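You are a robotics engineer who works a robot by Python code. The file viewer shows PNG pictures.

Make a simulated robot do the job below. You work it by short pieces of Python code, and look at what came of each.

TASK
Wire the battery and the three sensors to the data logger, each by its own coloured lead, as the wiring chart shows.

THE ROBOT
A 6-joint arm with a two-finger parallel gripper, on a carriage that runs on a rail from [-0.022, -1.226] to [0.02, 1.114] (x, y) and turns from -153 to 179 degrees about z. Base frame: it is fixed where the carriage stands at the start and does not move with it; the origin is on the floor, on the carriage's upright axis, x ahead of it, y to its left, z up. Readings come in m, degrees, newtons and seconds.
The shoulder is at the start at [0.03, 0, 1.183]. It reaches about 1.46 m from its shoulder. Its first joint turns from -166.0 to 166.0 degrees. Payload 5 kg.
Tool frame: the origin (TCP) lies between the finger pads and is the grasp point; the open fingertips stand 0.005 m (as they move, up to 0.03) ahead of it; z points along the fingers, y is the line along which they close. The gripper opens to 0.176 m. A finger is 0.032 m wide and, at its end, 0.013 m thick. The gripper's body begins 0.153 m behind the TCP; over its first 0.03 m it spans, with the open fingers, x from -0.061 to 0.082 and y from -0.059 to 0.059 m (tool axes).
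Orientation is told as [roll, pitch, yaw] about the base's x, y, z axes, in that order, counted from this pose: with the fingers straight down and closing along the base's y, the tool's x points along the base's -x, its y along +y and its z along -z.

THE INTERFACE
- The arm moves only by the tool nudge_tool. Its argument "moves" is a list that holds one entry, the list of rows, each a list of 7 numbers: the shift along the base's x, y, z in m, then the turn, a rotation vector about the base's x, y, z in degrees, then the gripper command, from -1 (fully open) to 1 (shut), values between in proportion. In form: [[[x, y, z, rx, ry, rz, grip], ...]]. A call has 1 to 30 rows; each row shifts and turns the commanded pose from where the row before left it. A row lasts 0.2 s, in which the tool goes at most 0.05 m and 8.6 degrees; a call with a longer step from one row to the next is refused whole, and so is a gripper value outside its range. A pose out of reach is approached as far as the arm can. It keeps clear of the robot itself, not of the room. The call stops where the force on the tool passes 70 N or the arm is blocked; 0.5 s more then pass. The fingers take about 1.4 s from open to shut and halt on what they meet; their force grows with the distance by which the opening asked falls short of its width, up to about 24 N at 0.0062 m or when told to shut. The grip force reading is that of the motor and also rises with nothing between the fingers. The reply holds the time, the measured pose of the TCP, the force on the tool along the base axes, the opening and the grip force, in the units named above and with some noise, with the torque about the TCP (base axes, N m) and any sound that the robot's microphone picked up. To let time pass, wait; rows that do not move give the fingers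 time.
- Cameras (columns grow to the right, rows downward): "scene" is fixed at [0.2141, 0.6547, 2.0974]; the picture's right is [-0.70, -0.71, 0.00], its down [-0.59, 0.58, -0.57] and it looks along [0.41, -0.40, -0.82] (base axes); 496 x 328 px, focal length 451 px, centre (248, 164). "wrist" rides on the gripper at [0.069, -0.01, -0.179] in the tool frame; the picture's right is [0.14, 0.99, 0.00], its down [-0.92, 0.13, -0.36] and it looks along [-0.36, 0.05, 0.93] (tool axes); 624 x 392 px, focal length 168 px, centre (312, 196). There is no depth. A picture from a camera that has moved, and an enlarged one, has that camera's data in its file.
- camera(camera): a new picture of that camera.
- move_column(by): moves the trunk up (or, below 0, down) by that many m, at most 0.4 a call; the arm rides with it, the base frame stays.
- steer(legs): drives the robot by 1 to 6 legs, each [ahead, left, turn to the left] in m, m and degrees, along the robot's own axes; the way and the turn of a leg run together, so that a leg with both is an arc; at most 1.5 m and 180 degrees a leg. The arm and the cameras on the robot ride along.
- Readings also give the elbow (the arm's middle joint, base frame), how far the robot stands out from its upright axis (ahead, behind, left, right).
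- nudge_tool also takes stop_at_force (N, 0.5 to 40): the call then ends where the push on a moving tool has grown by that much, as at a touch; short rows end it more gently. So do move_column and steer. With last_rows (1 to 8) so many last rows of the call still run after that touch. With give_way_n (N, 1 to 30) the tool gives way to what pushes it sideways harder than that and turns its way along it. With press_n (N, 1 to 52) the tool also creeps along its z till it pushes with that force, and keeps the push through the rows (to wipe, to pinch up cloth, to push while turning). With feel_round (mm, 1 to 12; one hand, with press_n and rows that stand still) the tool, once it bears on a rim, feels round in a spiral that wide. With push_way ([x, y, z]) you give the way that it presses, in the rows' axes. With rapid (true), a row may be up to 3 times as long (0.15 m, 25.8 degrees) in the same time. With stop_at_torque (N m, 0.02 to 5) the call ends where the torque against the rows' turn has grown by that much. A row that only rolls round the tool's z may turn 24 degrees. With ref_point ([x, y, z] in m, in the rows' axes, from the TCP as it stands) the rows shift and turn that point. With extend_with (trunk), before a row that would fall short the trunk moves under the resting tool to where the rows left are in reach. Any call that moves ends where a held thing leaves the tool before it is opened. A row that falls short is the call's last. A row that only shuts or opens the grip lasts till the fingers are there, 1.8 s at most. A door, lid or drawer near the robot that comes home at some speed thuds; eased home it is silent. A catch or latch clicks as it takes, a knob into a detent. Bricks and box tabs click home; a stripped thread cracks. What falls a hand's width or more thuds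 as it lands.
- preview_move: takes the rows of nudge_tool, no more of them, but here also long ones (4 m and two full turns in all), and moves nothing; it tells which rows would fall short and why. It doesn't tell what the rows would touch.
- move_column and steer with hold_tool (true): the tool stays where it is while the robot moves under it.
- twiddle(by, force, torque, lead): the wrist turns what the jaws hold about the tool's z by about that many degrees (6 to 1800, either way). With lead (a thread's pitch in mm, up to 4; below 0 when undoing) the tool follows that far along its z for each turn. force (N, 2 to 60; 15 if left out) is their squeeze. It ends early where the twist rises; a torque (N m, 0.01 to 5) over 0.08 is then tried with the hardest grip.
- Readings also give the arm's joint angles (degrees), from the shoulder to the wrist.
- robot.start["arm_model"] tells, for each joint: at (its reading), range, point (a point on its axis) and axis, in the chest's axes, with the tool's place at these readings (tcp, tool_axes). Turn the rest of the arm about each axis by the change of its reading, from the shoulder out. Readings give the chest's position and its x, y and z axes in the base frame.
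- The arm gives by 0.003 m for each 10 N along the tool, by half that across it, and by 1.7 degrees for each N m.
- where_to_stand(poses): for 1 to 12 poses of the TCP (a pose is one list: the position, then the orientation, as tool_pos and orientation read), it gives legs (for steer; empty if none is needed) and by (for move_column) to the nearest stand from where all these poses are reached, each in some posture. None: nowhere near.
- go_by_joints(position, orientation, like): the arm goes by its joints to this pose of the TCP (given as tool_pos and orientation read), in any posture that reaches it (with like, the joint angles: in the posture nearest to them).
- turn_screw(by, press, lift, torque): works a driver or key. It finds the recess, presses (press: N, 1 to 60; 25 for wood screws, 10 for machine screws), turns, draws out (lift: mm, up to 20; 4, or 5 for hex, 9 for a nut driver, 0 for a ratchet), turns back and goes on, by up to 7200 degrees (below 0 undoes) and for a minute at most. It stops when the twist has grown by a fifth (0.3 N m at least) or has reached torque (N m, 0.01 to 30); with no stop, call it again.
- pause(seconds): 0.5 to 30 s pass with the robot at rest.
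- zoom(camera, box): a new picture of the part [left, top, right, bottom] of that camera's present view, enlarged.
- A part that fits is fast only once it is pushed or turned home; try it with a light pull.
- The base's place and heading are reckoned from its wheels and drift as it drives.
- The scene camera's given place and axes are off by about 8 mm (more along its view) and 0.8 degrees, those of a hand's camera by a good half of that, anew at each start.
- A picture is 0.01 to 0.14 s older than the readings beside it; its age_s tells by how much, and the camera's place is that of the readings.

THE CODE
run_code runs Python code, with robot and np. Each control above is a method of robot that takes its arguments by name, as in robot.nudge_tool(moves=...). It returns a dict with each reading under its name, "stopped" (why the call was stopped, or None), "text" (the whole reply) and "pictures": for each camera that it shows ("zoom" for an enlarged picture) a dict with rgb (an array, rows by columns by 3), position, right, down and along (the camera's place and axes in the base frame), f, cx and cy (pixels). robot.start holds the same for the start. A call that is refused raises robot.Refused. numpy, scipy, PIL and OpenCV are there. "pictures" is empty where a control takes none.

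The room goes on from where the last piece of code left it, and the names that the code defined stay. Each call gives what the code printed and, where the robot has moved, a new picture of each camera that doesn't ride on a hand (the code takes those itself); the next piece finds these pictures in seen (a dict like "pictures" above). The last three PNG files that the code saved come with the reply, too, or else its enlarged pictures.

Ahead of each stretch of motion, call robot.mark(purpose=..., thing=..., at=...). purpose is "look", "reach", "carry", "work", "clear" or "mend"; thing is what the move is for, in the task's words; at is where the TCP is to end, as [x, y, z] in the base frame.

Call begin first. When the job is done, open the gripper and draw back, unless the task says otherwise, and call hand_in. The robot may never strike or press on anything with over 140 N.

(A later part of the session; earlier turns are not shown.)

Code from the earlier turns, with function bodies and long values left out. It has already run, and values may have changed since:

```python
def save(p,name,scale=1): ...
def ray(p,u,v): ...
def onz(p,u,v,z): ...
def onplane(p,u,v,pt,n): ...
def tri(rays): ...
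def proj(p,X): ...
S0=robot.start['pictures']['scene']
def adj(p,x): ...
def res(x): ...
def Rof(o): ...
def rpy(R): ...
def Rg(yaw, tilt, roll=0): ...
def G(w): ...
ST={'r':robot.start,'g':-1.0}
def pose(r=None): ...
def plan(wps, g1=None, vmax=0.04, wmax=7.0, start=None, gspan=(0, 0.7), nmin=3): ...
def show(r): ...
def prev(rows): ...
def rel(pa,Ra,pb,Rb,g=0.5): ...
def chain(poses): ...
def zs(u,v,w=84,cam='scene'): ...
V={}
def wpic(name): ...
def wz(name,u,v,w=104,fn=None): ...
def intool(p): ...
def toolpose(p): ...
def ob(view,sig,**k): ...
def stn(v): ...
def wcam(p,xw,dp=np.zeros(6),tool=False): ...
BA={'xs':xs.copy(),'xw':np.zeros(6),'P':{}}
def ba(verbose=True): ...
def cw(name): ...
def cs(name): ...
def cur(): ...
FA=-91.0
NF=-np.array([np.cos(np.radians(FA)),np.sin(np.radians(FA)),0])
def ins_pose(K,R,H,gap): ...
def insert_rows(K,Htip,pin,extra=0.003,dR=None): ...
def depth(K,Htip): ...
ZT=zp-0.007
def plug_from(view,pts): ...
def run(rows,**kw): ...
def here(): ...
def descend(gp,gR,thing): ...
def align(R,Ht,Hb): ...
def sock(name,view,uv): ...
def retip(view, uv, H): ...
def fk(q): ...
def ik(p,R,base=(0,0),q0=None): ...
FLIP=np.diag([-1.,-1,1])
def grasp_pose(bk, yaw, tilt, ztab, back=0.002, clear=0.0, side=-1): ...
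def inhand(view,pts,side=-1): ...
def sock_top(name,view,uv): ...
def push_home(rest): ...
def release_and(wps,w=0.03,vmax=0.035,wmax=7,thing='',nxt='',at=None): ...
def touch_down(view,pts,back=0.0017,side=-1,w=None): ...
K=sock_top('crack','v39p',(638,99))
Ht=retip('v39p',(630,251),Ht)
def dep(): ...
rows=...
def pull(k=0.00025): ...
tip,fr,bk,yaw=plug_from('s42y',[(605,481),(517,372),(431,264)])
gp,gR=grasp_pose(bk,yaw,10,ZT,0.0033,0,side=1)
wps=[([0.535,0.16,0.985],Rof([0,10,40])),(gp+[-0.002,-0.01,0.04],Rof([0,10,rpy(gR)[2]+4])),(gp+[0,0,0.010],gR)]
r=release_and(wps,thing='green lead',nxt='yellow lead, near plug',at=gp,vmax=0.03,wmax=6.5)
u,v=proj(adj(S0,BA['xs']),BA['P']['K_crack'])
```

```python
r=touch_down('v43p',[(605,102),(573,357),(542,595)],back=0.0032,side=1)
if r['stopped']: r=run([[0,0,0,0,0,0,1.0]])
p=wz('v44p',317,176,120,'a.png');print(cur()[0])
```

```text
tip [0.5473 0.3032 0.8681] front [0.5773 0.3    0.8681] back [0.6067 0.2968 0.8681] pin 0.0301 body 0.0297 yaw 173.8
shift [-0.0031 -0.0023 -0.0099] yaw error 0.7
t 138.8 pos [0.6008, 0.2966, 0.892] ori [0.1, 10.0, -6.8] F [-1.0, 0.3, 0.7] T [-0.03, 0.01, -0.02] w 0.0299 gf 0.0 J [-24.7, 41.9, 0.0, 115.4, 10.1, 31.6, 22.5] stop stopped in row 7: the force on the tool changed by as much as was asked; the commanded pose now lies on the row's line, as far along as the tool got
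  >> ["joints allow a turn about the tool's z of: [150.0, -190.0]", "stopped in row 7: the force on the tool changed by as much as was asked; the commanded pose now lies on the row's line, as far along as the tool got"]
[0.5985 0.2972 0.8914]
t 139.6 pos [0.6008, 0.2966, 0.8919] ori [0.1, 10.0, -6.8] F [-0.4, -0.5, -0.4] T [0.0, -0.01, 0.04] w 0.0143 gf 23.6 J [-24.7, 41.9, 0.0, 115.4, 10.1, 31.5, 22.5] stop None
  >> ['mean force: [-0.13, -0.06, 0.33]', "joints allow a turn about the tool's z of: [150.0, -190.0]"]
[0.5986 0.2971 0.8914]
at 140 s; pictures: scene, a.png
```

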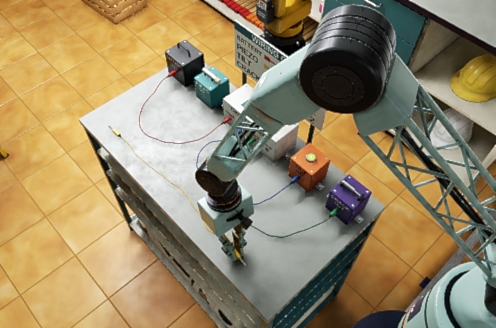

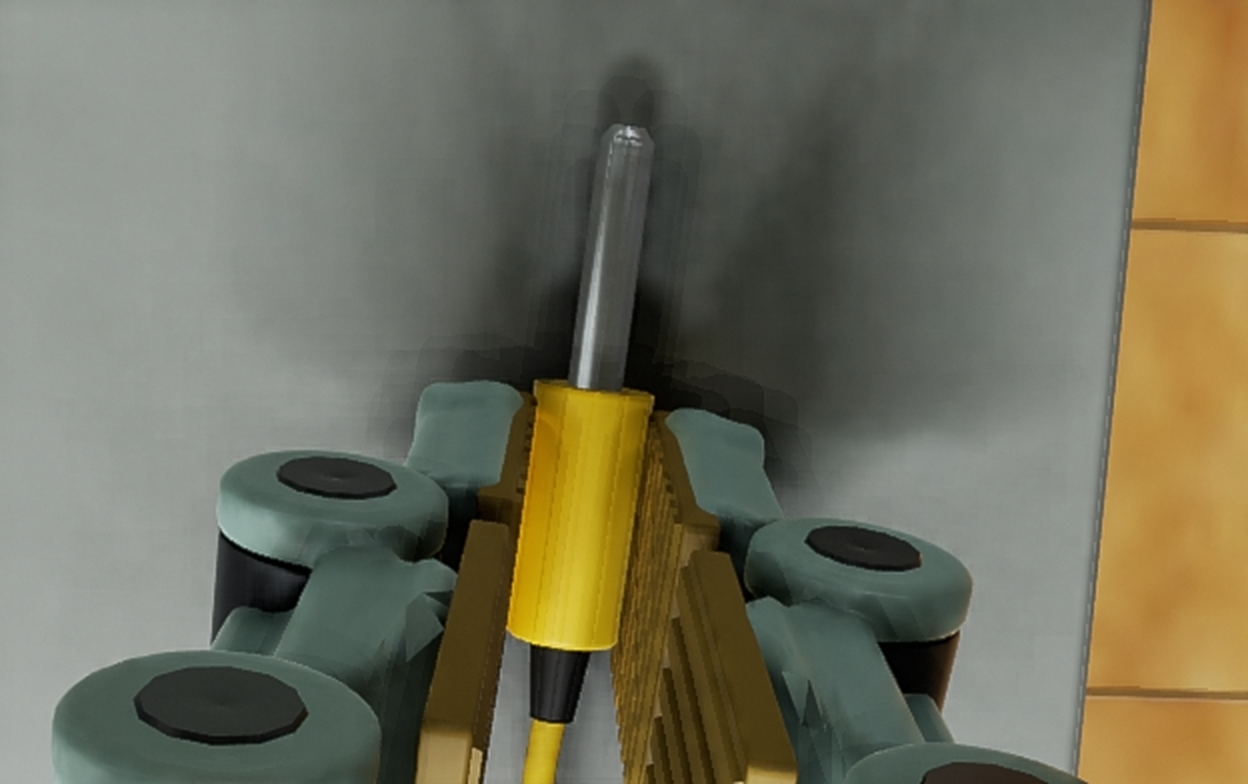

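```python
Ht,Hf,Hb=inhand('v44p',[(629,125),(594,388),(562,637)],1)
K=BA['P']['K_ch3'];Ri=align(Rg(FA,10)@FLIP,Ht,Hb);pi_,_=ins_pose(K,Ri,Ht,0.018);print(pi_,rpy(Ri))
robot.mark(purpose='carry',thing='yellow lead, to CH 3',at=[float(x) for x in pi_])
rows=plan([([0.606,0.275,0.93],Rg(-182,10)@FLIP),([0.65,0.165,0.968],Rg(-155,10)@FLIP),([0.755,0.085,0.952],Rg(-103,10)@FLIP),(pi_,Ri)],start=here(),vmax=0.026,wmax=7);print(len(rows))
r=run(rows);depth(K,Ht)
p=wz('v45p',317,165,130,'a.png');print(proj(cw('v45p'),K)*2,proj(wcam(V['v45p'],BA['xw'],tool=True),Ht)*2)
```

```text
in tool [ 0.047  -0.0007  0.0323] [ 0.0176 -0.0004  0.0271] [-0.0118  0.      0.0219] pin 0.0298 body 0.0299 skew -0.7 tilt 10.0
[0.7786 0.0556 0.9289] [-0.     10.0036 88.3191]
18
t 143.6 pos [0.7792, 0.0549, 0.9285] ori [0.0, 9.8, 88.4] F [-0.1, -0.2, -0.1] T [0.01, -0.07, 0.04] w 0.0143 gf 23.5 J [-8.5, 42.4, 0.0, 105.6, -17.2, 35.0, -65.6] stop None
  >> ["joints allow a turn about the tool's z of: [230.0, -100.0]"]
pin depth -0.0171 lateral [-0.0009  0.     -0.0004] rpy [-0.0273  9.9262 88.3671]
[640.2805 103.8657] [628.6264 251.0463]
at 144 s; pictures: scene, a.png
```

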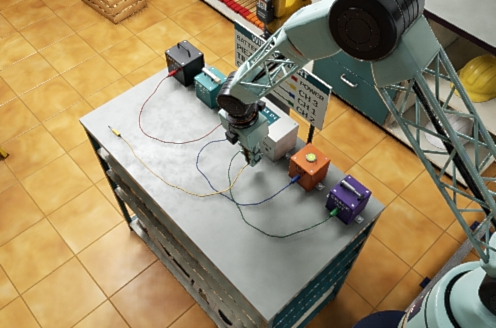

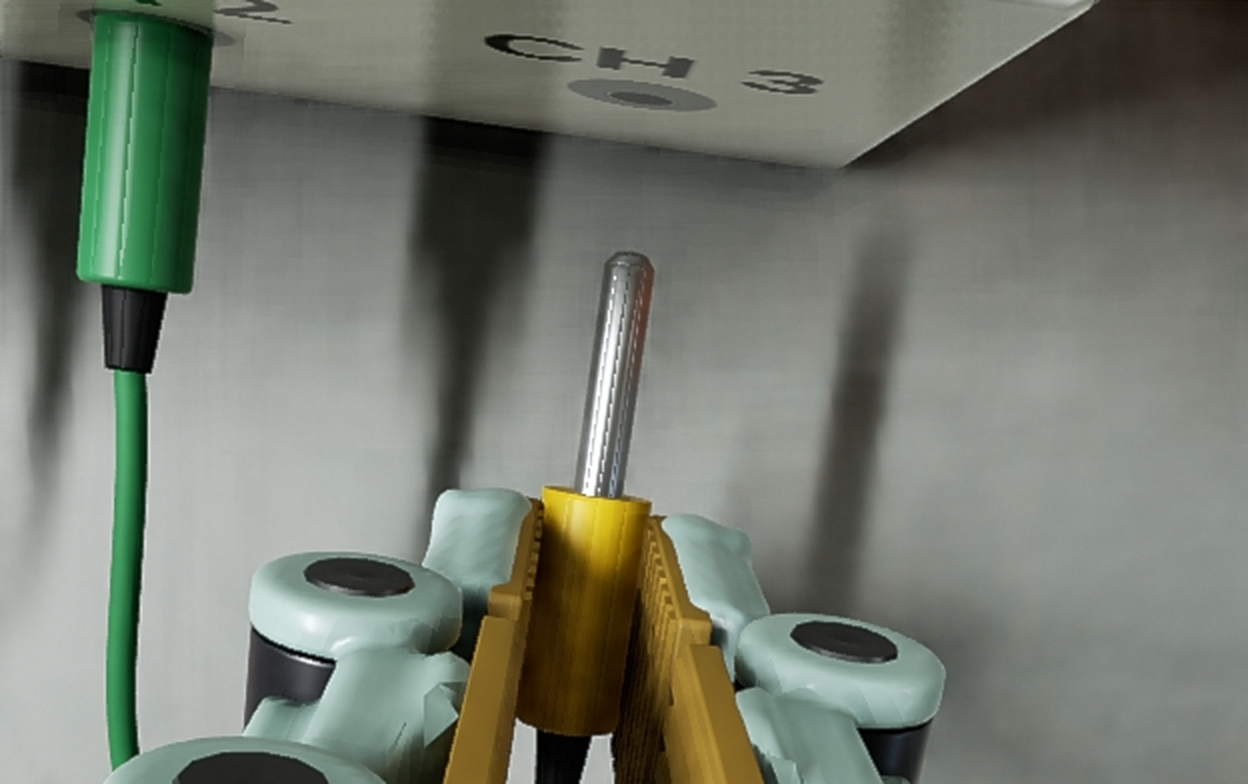

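```python
K=sock_top('ch3','v45p',(642,97));Ht=retip('v45p',(630,252),Ht);K=K+[-0.0003,0,0.0003]
robot.mark(purpose='work',thing='yellow lead, plug into CH 3',at=[float(x) for x in ins_pose(K,cur()[1],Hf,0)[0]])
r=run(insert_rows(K,Ht,0.030,extra=0.003),stop_at_force=8);depth(K,Ht)
if dep()>0.012 and 'snap' not in r['text']: r=push_home(0.029-dep())
if 'snap' in r['text']: r=pull()
V['s46y']=zs(116,133,64);save(V['s46y'],'a.png',2)
V['s46w']=zs(200,160,240);save(V['s46w'],'b.png',2)
```

```text
socket [ 0.7773 -0.0151  0.9054] map [ 0.7774 -0.0143  0.9053]
tip moved in hand [-0.0001  0.0002 -0.    ]
gap 0.018 lateral [ 0.0007 -0.      0.0008]
t 147.2 pos [0.7803, 0.0175, 0.9299] ori [0.0, 9.7, 88.2] F [-0.7, 0.4, -0.1] T [0.0, 0.04, -0.02] w 0.0143 gf 23.4 J [-5.7, 42.1, 0.0, 106.2, -17.4, 34.1, -67.9] stop stopped in row 16: the force on the tool changed by as much as was asked; the commanded pose now lies on the row's line, as far along as the tool got
  >> ["joints allow a turn about the tool's z of: [240.0, -100.0]", "stopped in row 16: the force on the tool changed by as much as was asked; the commanded pose now lies on the row's line, as far along as the tool got"]
pin depth 0.0183 lateral [-0.0001  0.      0.0012] rpy [-0.0983  9.8094 88.0728]
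t 149.5 pos [0.7796, 0.0061, 0.9306] ori [0.0, 9.4, 88.1] F [-2.4, 11.3, 0.2] T [0.27, 0.06, -0.02] w 0.0143 gf 23.6 J [-4.6, 42.1, 0.0, 106.3, -17.0, 33.8, -69.2] stop None
  >> ["joints allow a turn about the tool's z of: [240.0, -100.0]", 'heard: snap']
pin depth 0.0285 lateral [ 0.0014 -0.     -0.0002] rpy [-0.0578  9.5208 87.992 ]
t 150.4 pos [0.7796, 0.0064, 0.9302] ori [-0.1, 10.2, 88.0] F [-1.2, -4.2, -1.2] T [-0.08, 0.01, -0.02] w 0.0143 gf 23.6 J [-5.1, 42.1, 0.0, 106.3, -18.3, 34.0, -67.7] stop None
  >> ['mean force: [-0.75, -3.51, -0.41]', "joints allow a turn about the tool's z of: [240.0, -100.0]"]
pin depth 0.0293 lateral [ 0.0025 -0.      0.0013] rpy [-0.1053 10.1658 88.0033]
at 150 s; pictures: scene, a.png, b.png
```

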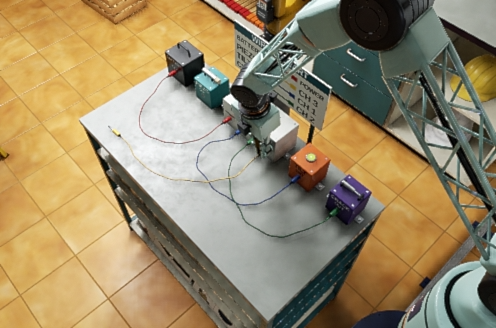

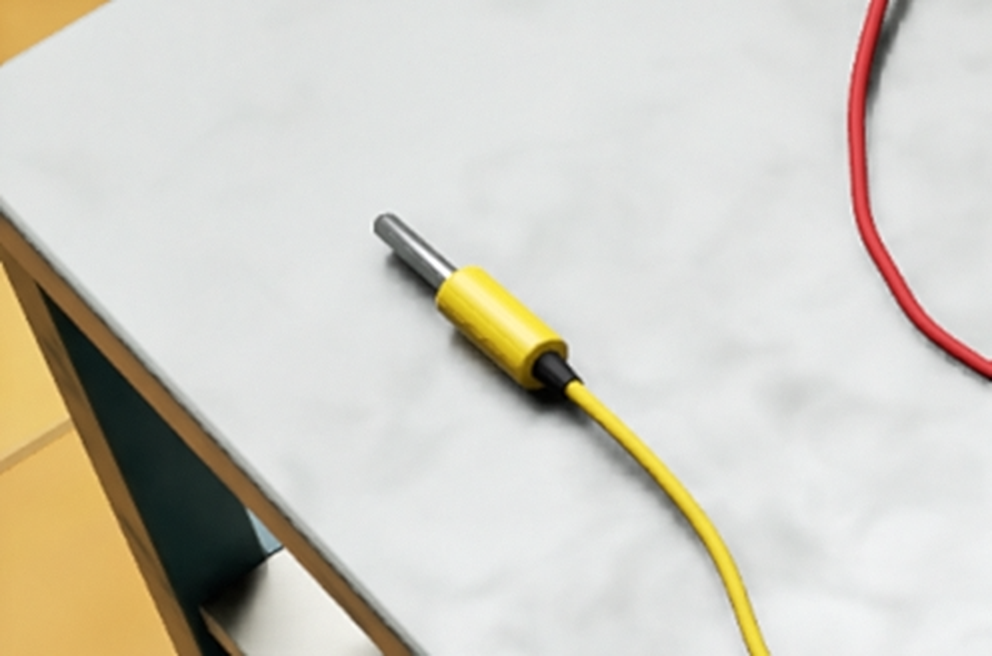

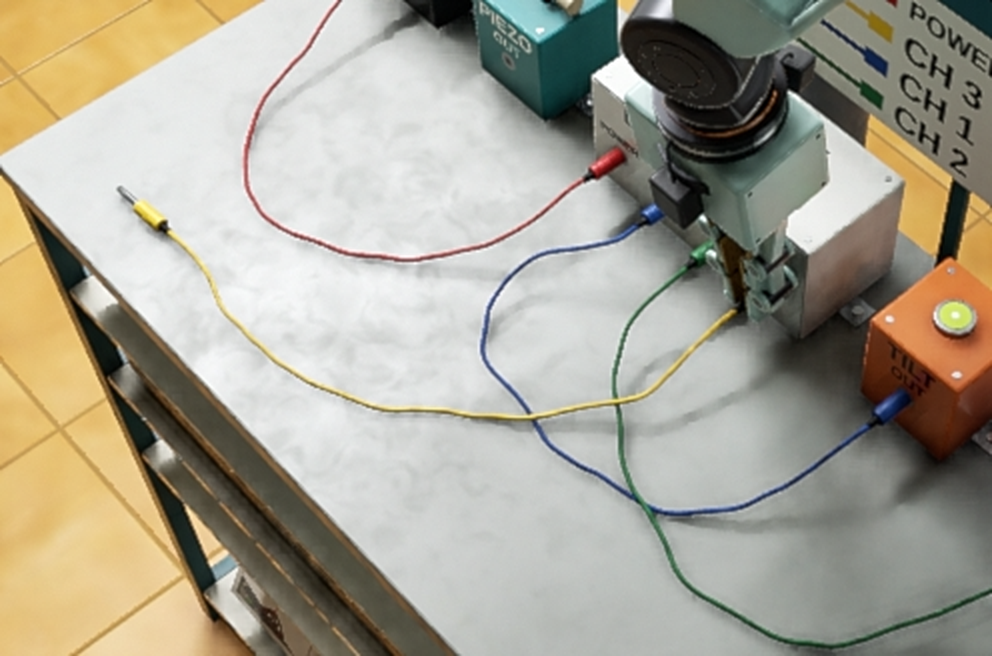

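```python
tip,fr,bk,yaw=plug_from('s46y',[(382,220),(460,291),(543,364)])
gp,gR=grasp_pose(bk,yaw,16.5,ZT,0.0018,0,side=-1);print(gp,rpy(gR),ik(gp,gR,q0=[-15,70,0,30,0,50,10.]))
wps=[([0.95,0.16,0.99],Rof([0,-5,45])),(gp+[-0.018,-0.006,0.04],Rof([0,-16,yaw+3])),(gp+[0,0,0.010],gR)]
p,R=here();rows=[]
for q,Q in wps+[(gp,gR)]: rows.append(rel(p,R,q,Q));p,R=np.asarray(q,float),Q
pv=robot.preview_move(moves=[rows])['text'];print(pv)
if 'every row' in pv:
    r=release_and(wps,thing='yellow lead',nxt='yellow lead, far plug',at=gp)
    print(cur()[0]);p=wz('v47p',314,205,110,'a.png');print([proj(cw('v47p'),X)*2 for X in (tip,fr,bk)])
```

```text
tip [1.2484 0.2927 0.8681] front [1.2193 0.2918 0.8681] back [1.1893 0.2905 0.8681] pin 0.0292 body 0.03 yaw 2.1
[1.1949 0.2907 0.8925] [ -0.     -16.5      2.1471] (array([-15. ,  76.6,   0. ,  28.5,  -4.2,  58.9,  14.6]), np.float64(0.0))
every row is in reach
t 152.2 pos [0.7791, 0.0063, 0.9302] ori [-0.1, 10.1, 88.0] F [0.0, 0.8, -0.6] T [0.01, -0.02, 0.05] w 0.0298 gf 0.0 J [-5.0, 42.1, 0.0, 106.4, -18.2, 33.9, -67.8] stop None
  >> ['mean force: [-0.11, -0.92, -0.04]', "joints allow a turn about the tool's z of: [240.0, -100.0]"]
19 rows
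t 156.9 pos [1.194, 0.2906, 0.9015] ori [0.0, -16.4, 2.0] F [0.0, -0.1, 0.1] T [-0.02, 0.03, -0.01] w 0.0298 gf 0.0 J [-15.0, 76.1, 0.0, 28.5, -4.2, 59.5, 14.6] stop None
  >> ["joints allow a turn about the tool's z of: [150.0, -180.0]"]
[1.1928 0.2915 0.9024]
[array([550.8769, 477.5184]), array([581.4018, 301.0543]), array([614.2535,  87.8958])]
at 157 s; pictures: scene, a.png
```

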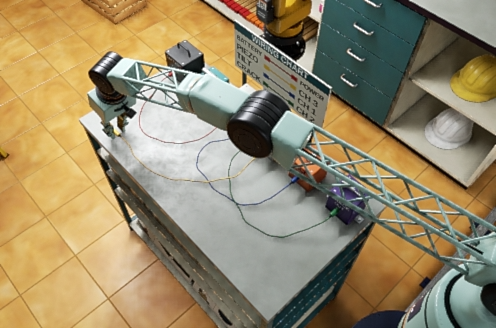

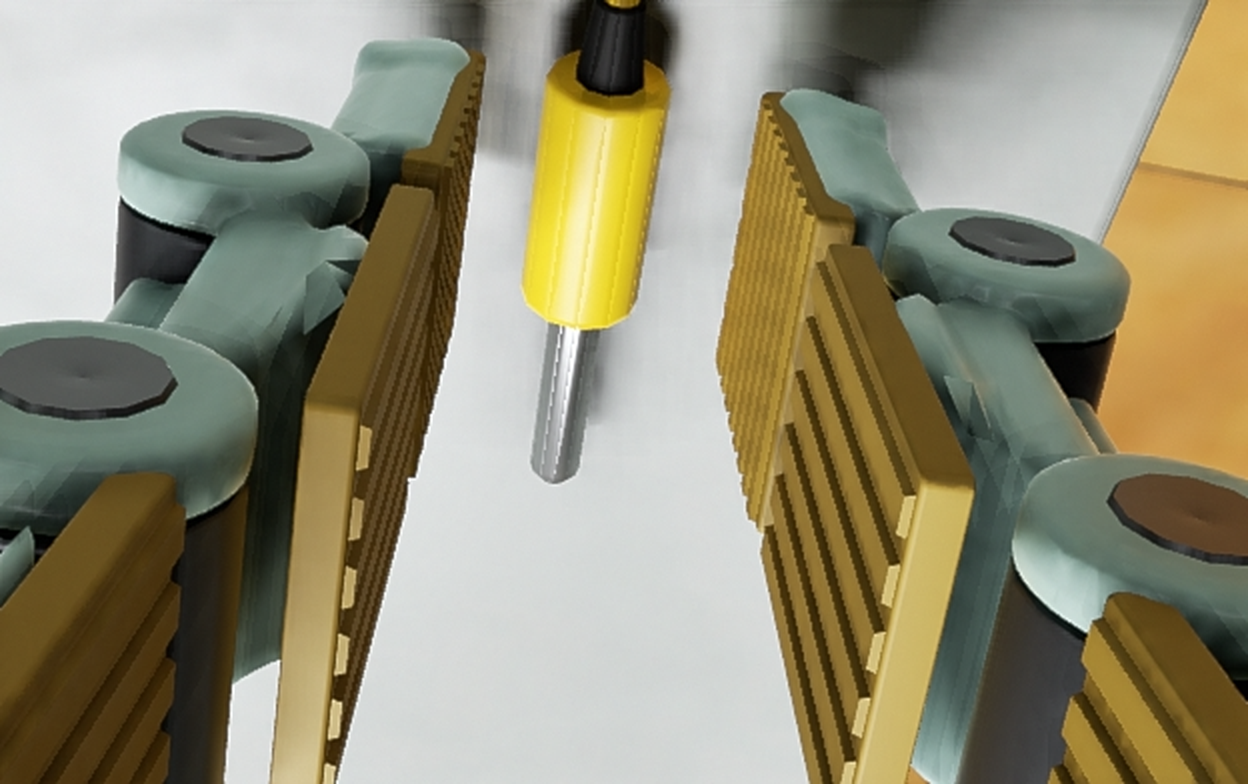

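```python
r=touch_down('v47p',[(555,472),(581,296),(608,85)],back=0.0016,side=-1)
p=wz('v48p',314,205,110,'a.png')
```

```text
tip [1.2474 0.2931 0.8681] front [1.2185 0.2916 0.8681] back [1.1891 0.2897 0.8681] pin 0.0289 body 0.0295 yaw 3.3
shift [ 0.0021 -0.0016 -0.0099] yaw error 1.3
t 159.3 pos [1.1975, 0.288, 0.893] ori [0.0, -16.4, 2.0] F [-0.4, -0.3, 0.1] T [-0.03, 0.03, -0.01] w 0.0298 gf 0.1 J [-14.9, 77.2, 0.0, 27.0, -4.2, 59.9, 14.5] stop stopped in row 9: the force on the tool changed by as much as was asked; the commanded pose now lies on the row's line, as far along as the tool got
  >> ["joints allow a turn about the tool's z of: [150.0, -180.0]", "stopped in row 9: the force on the tool changed by as much as was asked; the commanded pose now lies on the row's line, as far along as the tool got"]
[1.1958 0.2883 0.8927]
at 159 s; pictures: scene, a.png
```

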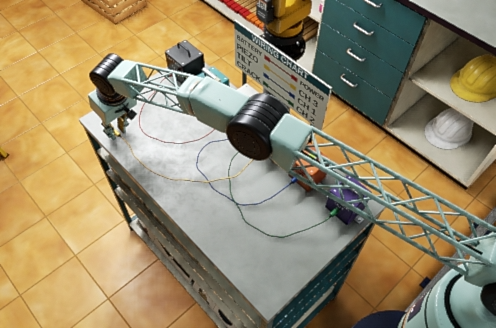

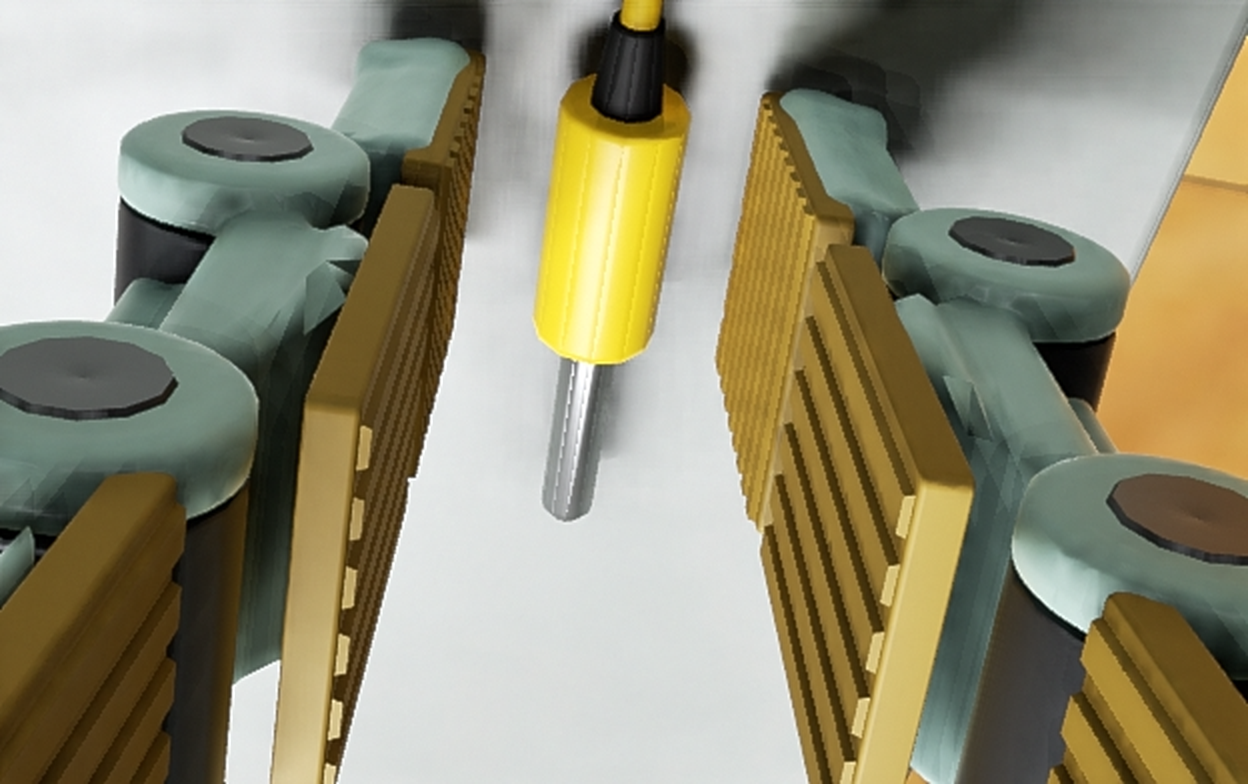

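```python
r=run([[-0.0015,0.0005,0,0,0,0,ST['g']],[0,0,0,0,0,0,1.0]])
p=wz('v49p',314,205,110,'a.png');print(cur()[0])
```

```text
t 160.7 pos [1.196, 0.2886, 0.8922] ori [0.0, -16.5, 2.1] F [-0.4, 0.0, -0.2] T [0.0, -0.02, -0.01] w 0.0141 gf 23.4 J [-14.9, 76.7, 0.0, 28.2, -4.2, 59.1, 14.6] stop None
  >> ["joints allow a turn about the tool's z of: [150.0, -180.0]"]
[1.1958 0.2894 0.8918]
at 161 s; pictures: scene, a.png
```

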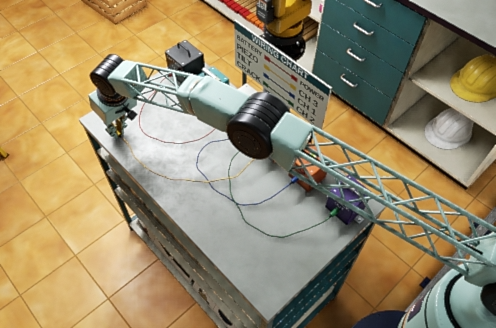

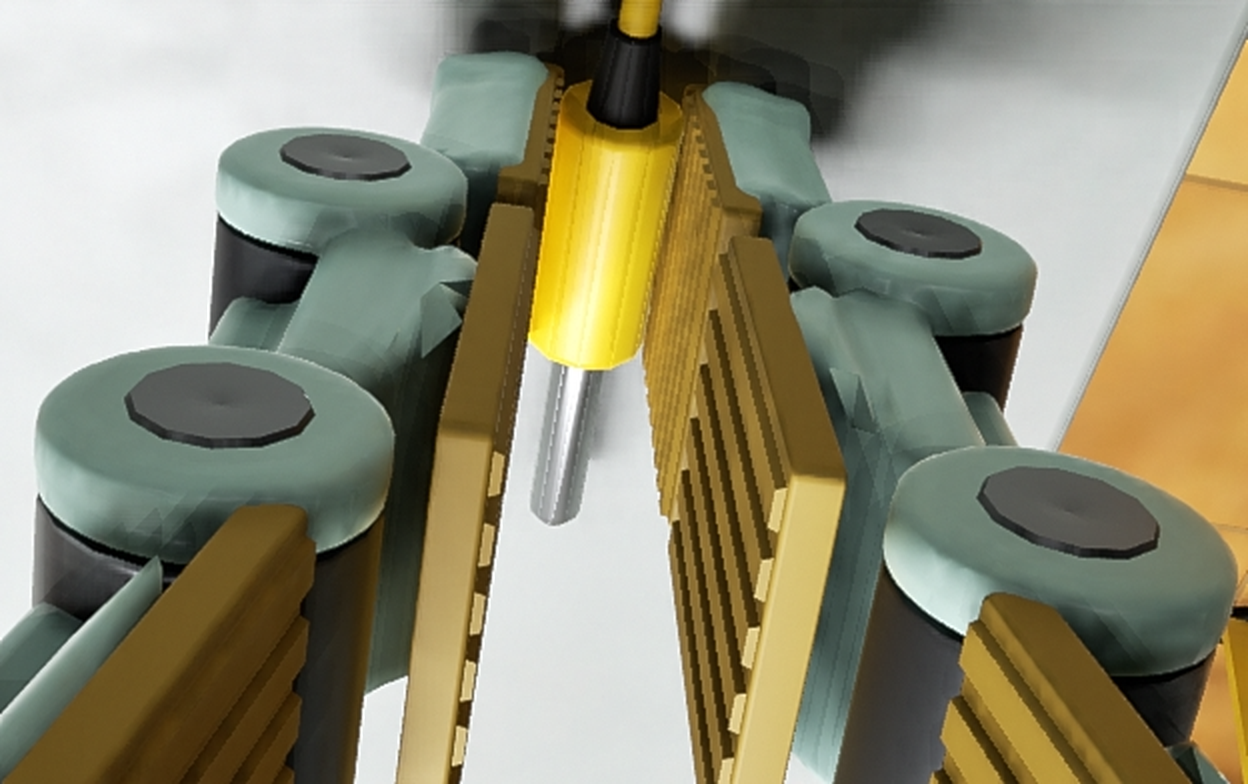

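```python
Ht,Hf,Hb=inhand('v49p',[(555,513),(587,337),(620,121)],-1)
K=BA['P']['K_piezo'];Ri=align(Rg(FA,16.5),Ht,Hb);pi_,_=ins_pose(K,Ri,Ht,0.018);print(pi_,rpy(Ri))
robot.mark(purpose='carry',thing='yellow lead, to PIEZO',at=[float(x) for x in pi_])
rows=plan([([1.185,0.277,0.928],Rg(-2,16.5)),([1.13,0.17,0.958],Rg(-50,16.5)),([1.107,0.085,0.942],Rg(-86,16.5)),(pi_,Ri)],start=here(),vmax=0.02,wmax=6.5);print(len(rows))
pv=robot.preview_move(moves=[rows])['text'];print(pv)
if 'every row' in pv:
    r=run(rows);depth(K,Ht)
    p=wz('v50p',314,210,110,'a.png');print(proj(cw('v50p'),K)*2,proj(wcam(V['v50p'],BA['xw'],tool=True),Ht)*2)
```

```text
in tool [-0.0434  0.      0.0386] [-0.0162  0.0002  0.0305] [ 0.0122 -0.0002  0.0221] pin 0.0285 body 0.0296 skew 0.3 tilt 16.6
[1.1054 0.0504 0.93  ] [  0.0002 -16.5644 -91.2645]
19
every row is in reach
t 164.9 pos [1.1055, 0.0499, 0.9294] ori [0.1, -16.6, -91.2] F [0.3, -0.2, 0.6] T [-0.04, 0.0, -0.01] w 0.0141 gf 23.7 J [-7.6, 70.4, 0.0, 38.5, -17.1, 74.3, 104.0] stop None
  >> ["joints allow a turn about the tool's z of: [60.0, -270.0]"]
pin depth -0.0161 lateral [ 0.0002 -0.     -0.0009] rpy [  0.0849 -16.6597 -91.271 ]
[538.6968 549.7652] [555.  456.4]
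at 165 s; pictures: scene, a.png
```

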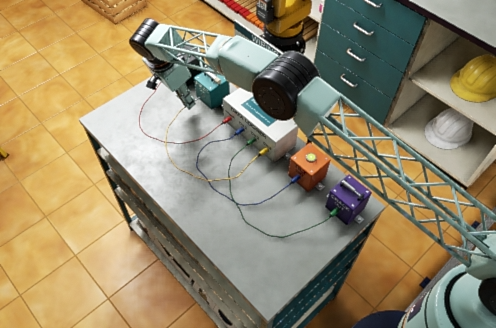

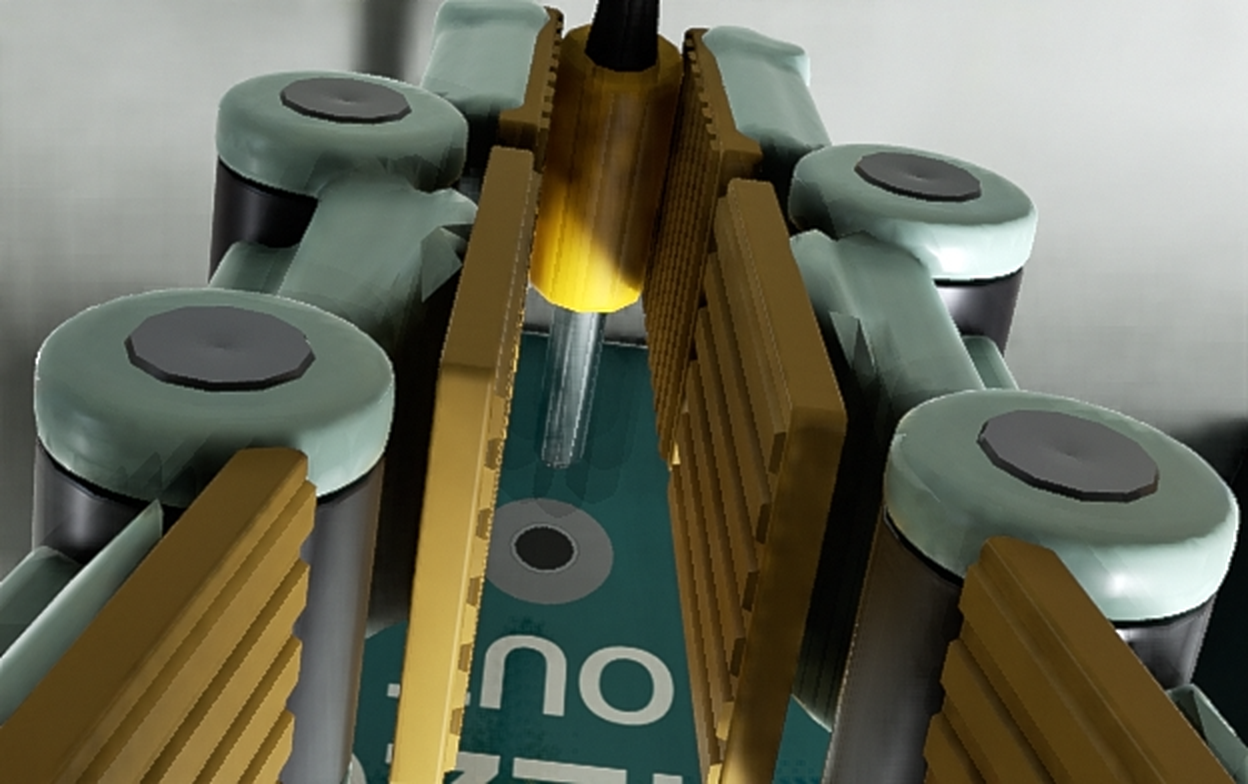

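```python
Ka=sock('piezo','v50p',(545,549));Kb=sock_top('piezo','v50p',(545,549));K=(Ka+Kb)/2;Ht=retip('v50p',(561,456),Ht)
robot.mark(purpose='work',thing='yellow lead, plug into PIEZO',at=[float(x) for x in ins_pose(K,cur()[1],Hf,0)[0]])
r=run(insert_rows(K,Ht,0.029,extra=0.003),stop_at_force=8);depth(K,Ht)
if dep()>0.012 and 'snap' not in r['text']: r=push_home(0.0295-dep())
if 'snap' in r['text']: r=pull(0.0004)
p=wz('v51p',314,210,110,'a.png')
```

```text
socket [ 1.1047 -0.0203  0.9051] map [ 1.1039 -0.0203  0.9053]
socket [ 1.1047 -0.0202  0.9051] map [ 1.1039 -0.0203  0.9053]
tip moved in hand [0.0001 0.0007 0.    ]
gap 0.0162 lateral [-0.0001  0.      0.0007]
t 168.9 pos [1.1064, 0.0133, 0.9308] ori [0.2, -16.1, -91.0] F [1.4, 2.1, 0.5] T [0.04, 0.0, 0.01] w 0.0141 gf 23.9 J [-5.6, 69.3, 0.0, 40.9, -16.8, 72.3, 102.1] stop stopped in row 17: the force on the tool changed by as much as was asked; the commanded pose now lies on the row's line, as far along as the tool got
  >> ["joints allow a turn about the tool's z of: [70.0, -270.0]", "stopped in row 17: the force on the tool changed by as much as was asked; the commanded pose now lies on the row's line, as far along as the tool got"]
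pin depth 0.0181 lateral [ 0.0001 -0.      0.0007] rpy [  0.2412 -16.1017 -91.1321]
t 171.2 pos [1.1044, 0.0021, 0.9314] ori [0.1, -15.9, -91.3] F [2.4, 13.7, -0.3] T [0.35, 0.02, 0.06] w 0.0141 gf 23.9 J [-4.9, 69.2, 0.0, 41.1, -16.6, 72.1, 101.7] stop None
  >> ["joints allow a turn about the tool's z of: [70.0, -270.0]", 'heard: snap']
pin depth 0.0293 lateral [-0.0002  0.      0.0002] rpy [  0.1335 -15.8563 -91.3844]
t 172.0 pos [1.1044, 0.0024, 0.9309] ori [0.1, -16.6, -91.3] F [2.7, -4.7, 0.1] T [-0.07, -0.05, 0.1] w 0.0141 gf 23.5 J [-5.3, 69.4, 0.0, 40.9, -17.4, 72.4, 102.2] stop None
  >> ['mean force: [2.05, -3.02, -0.49]', "joints allow a turn about the tool's z of: [70.0, -270.0]"]
pin depth 0.0287 lateral [-0.0022  0.     -0.    ] rpy [  0.1714 -16.5884 -91.4738]
at 172 s; pictures: scene, a.png
```

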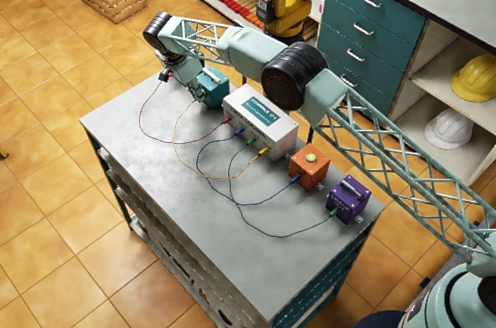

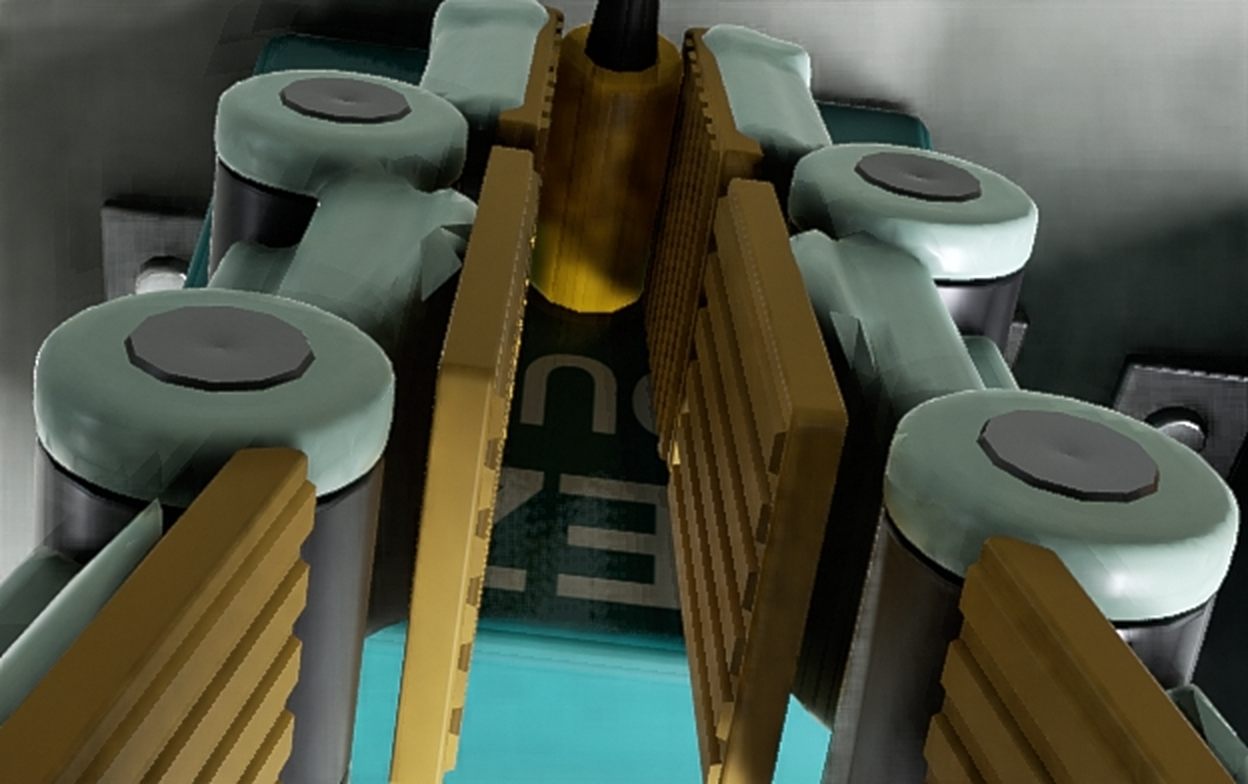

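```python
t,R=here();t=t+NF*0.002;up=t-R[:,2]*0.04+NF*0.003;end=np.array([0.99,0.17,1.09])
robot.mark(purpose='clear',thing='yellow lead',at=[float(x) for x in end])
run([[0,0,0,0,0,0,G(0.03)]])
r=run(plan([(up,R),(end,R)],-1.0,start=(t,R),vmax=0.03,gspan=(0.35,0.9)))
p=wpic('v52');save(p,'w.png',2)
a=zs(250,135,110);save(a,'a.png',2)
a=zs(320,190,100);save(a,'b.png',2)
```

```text
t 173.9 pos [1.1053, 0.0028, 0.9297] ori [0.1, -16.9, -91.3] F [0.1, 2.3, -0.2] T [0.07, 0.03, 0.01] w 0.0296 gf 0.0 J [-5.3, 69.4, 0.0, 40.8, -17.6, 72.4, 102.3] stop None
  >> ['mean force: [0.1, -0.5, -0.22]', "joints allow a turn about the tool's z of: [70.0, -270.0]"]
t 176.5 pos [0.9922, 0.1693, 1.091] ori [0.3, -16.8, -91.5] F [0.4, 0.1, 0.3] T [-0.02, -0.02, -0.01] w 0.1759 gf 0.0 J [-15.4, 52.7, 0.0, 58.8, -16.7, 73.9, 112.2] stop None
  >> ["joints allow a turn about the tool's z of: [60.0, -280.0]"]
at 176 s; pictures: scene, w.png, a.png, b.png
```

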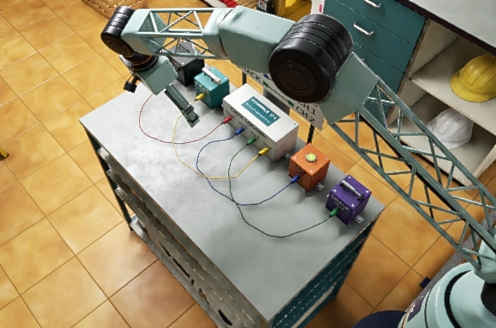

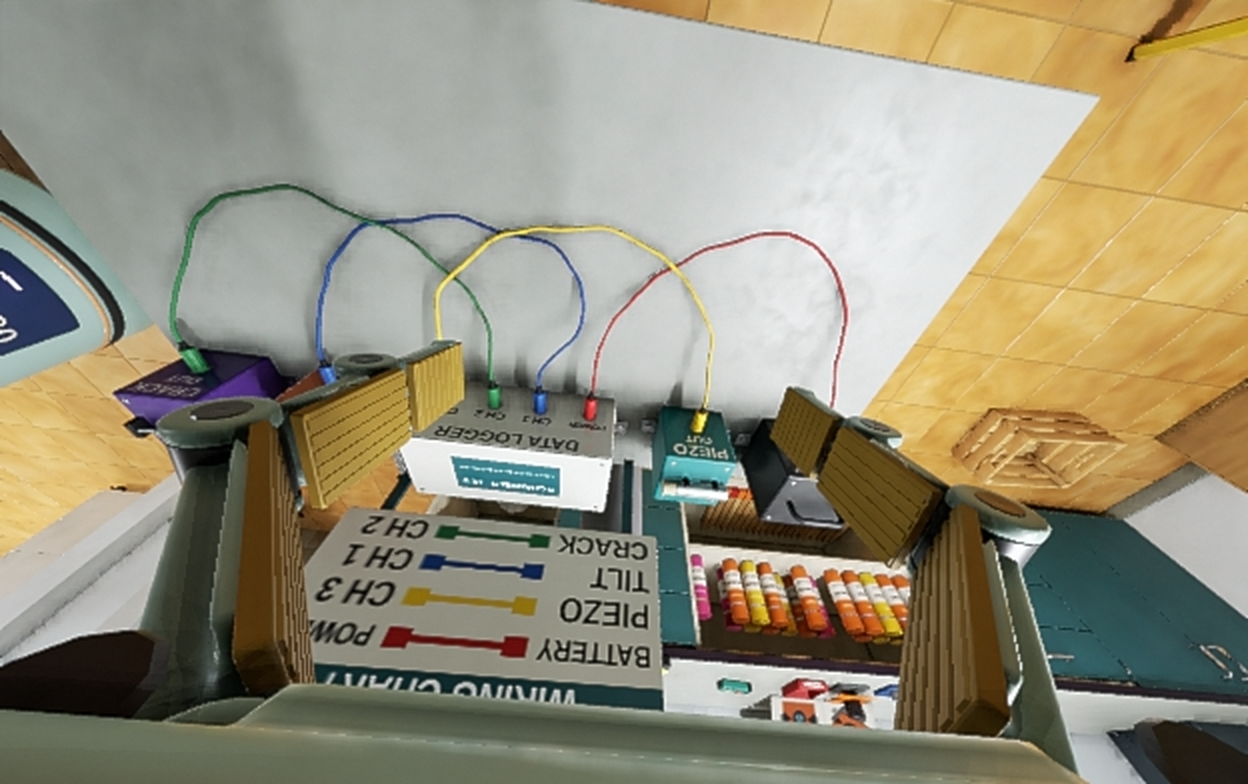

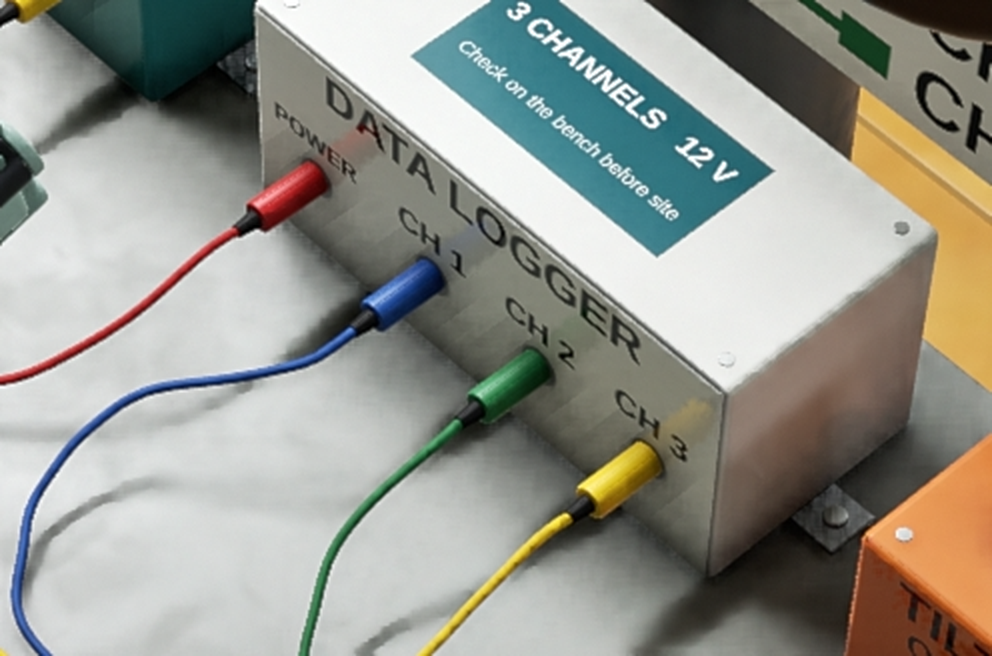

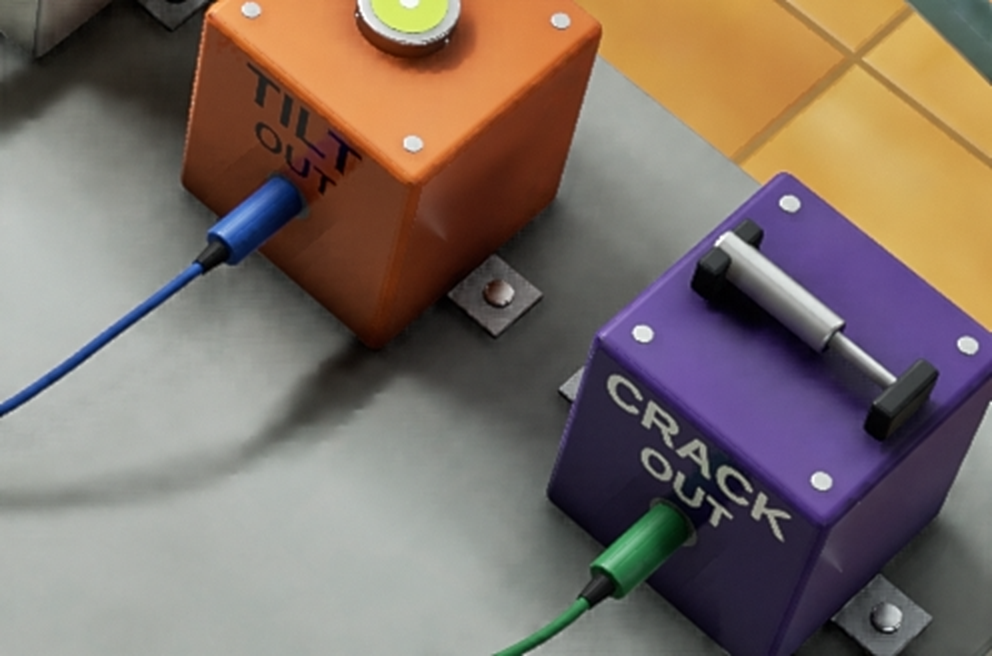

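```python
a=zs(185,88,84);save(a,'a.png',2)
wz('v52z',385,200,130,'b.png')
Kb=BA['P']['K_bat'];print('battery plug boot expected at',proj(cw('v52z'),Kb+NF*0.04)*2,proj(cw('v52z'),Kb+NF*0.06)*2)
```

```text
battery plug boot expected at [889.9754 497.0622] [927.7848 441.885 ]
at 176 s; pictures: a.png, b.png
```

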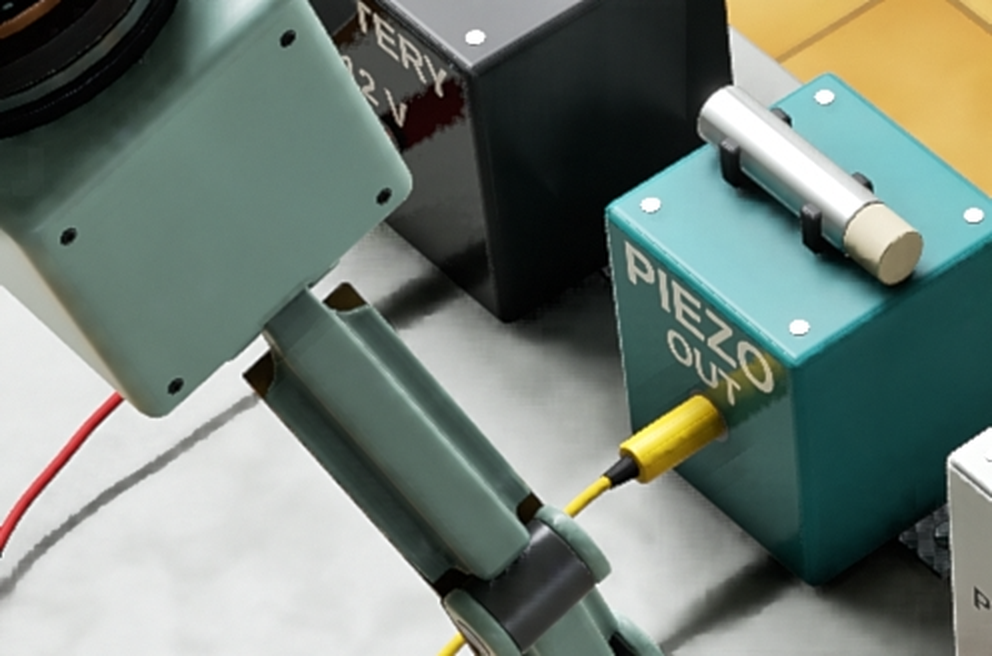

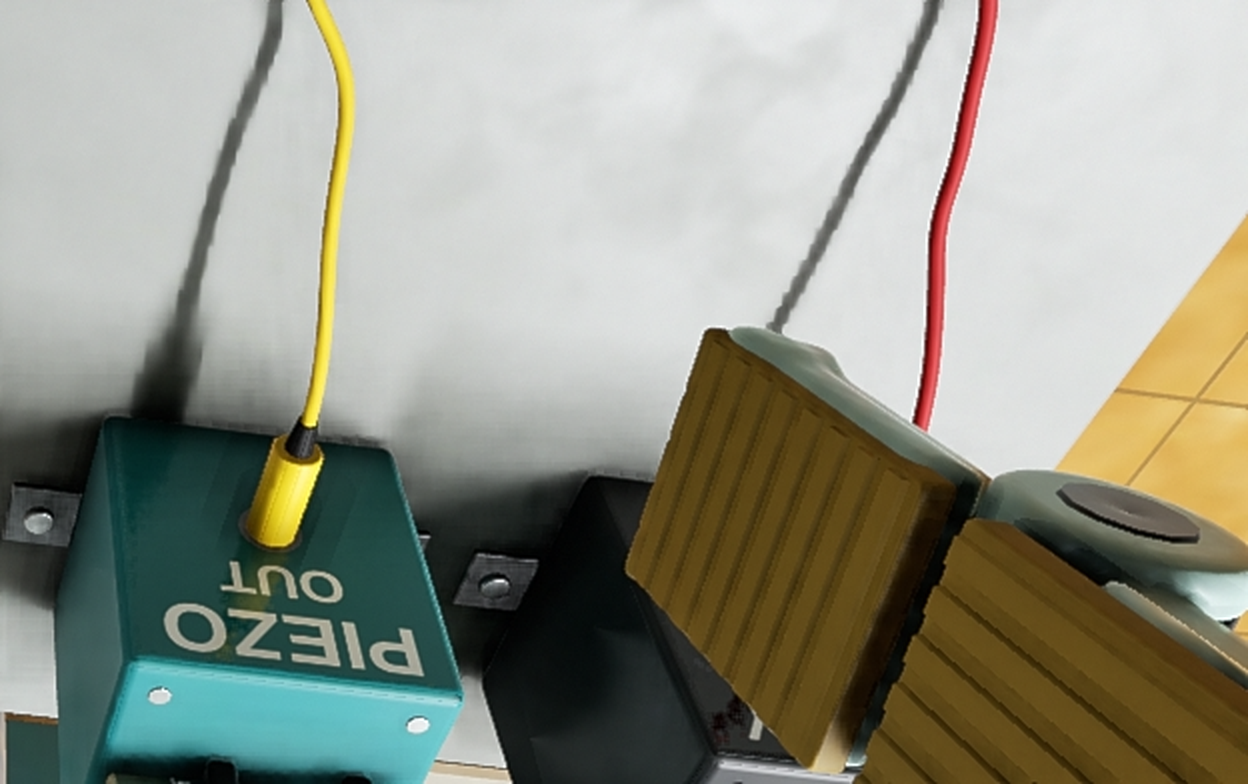

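Request:
hand_in()

```text
Handed in.
```

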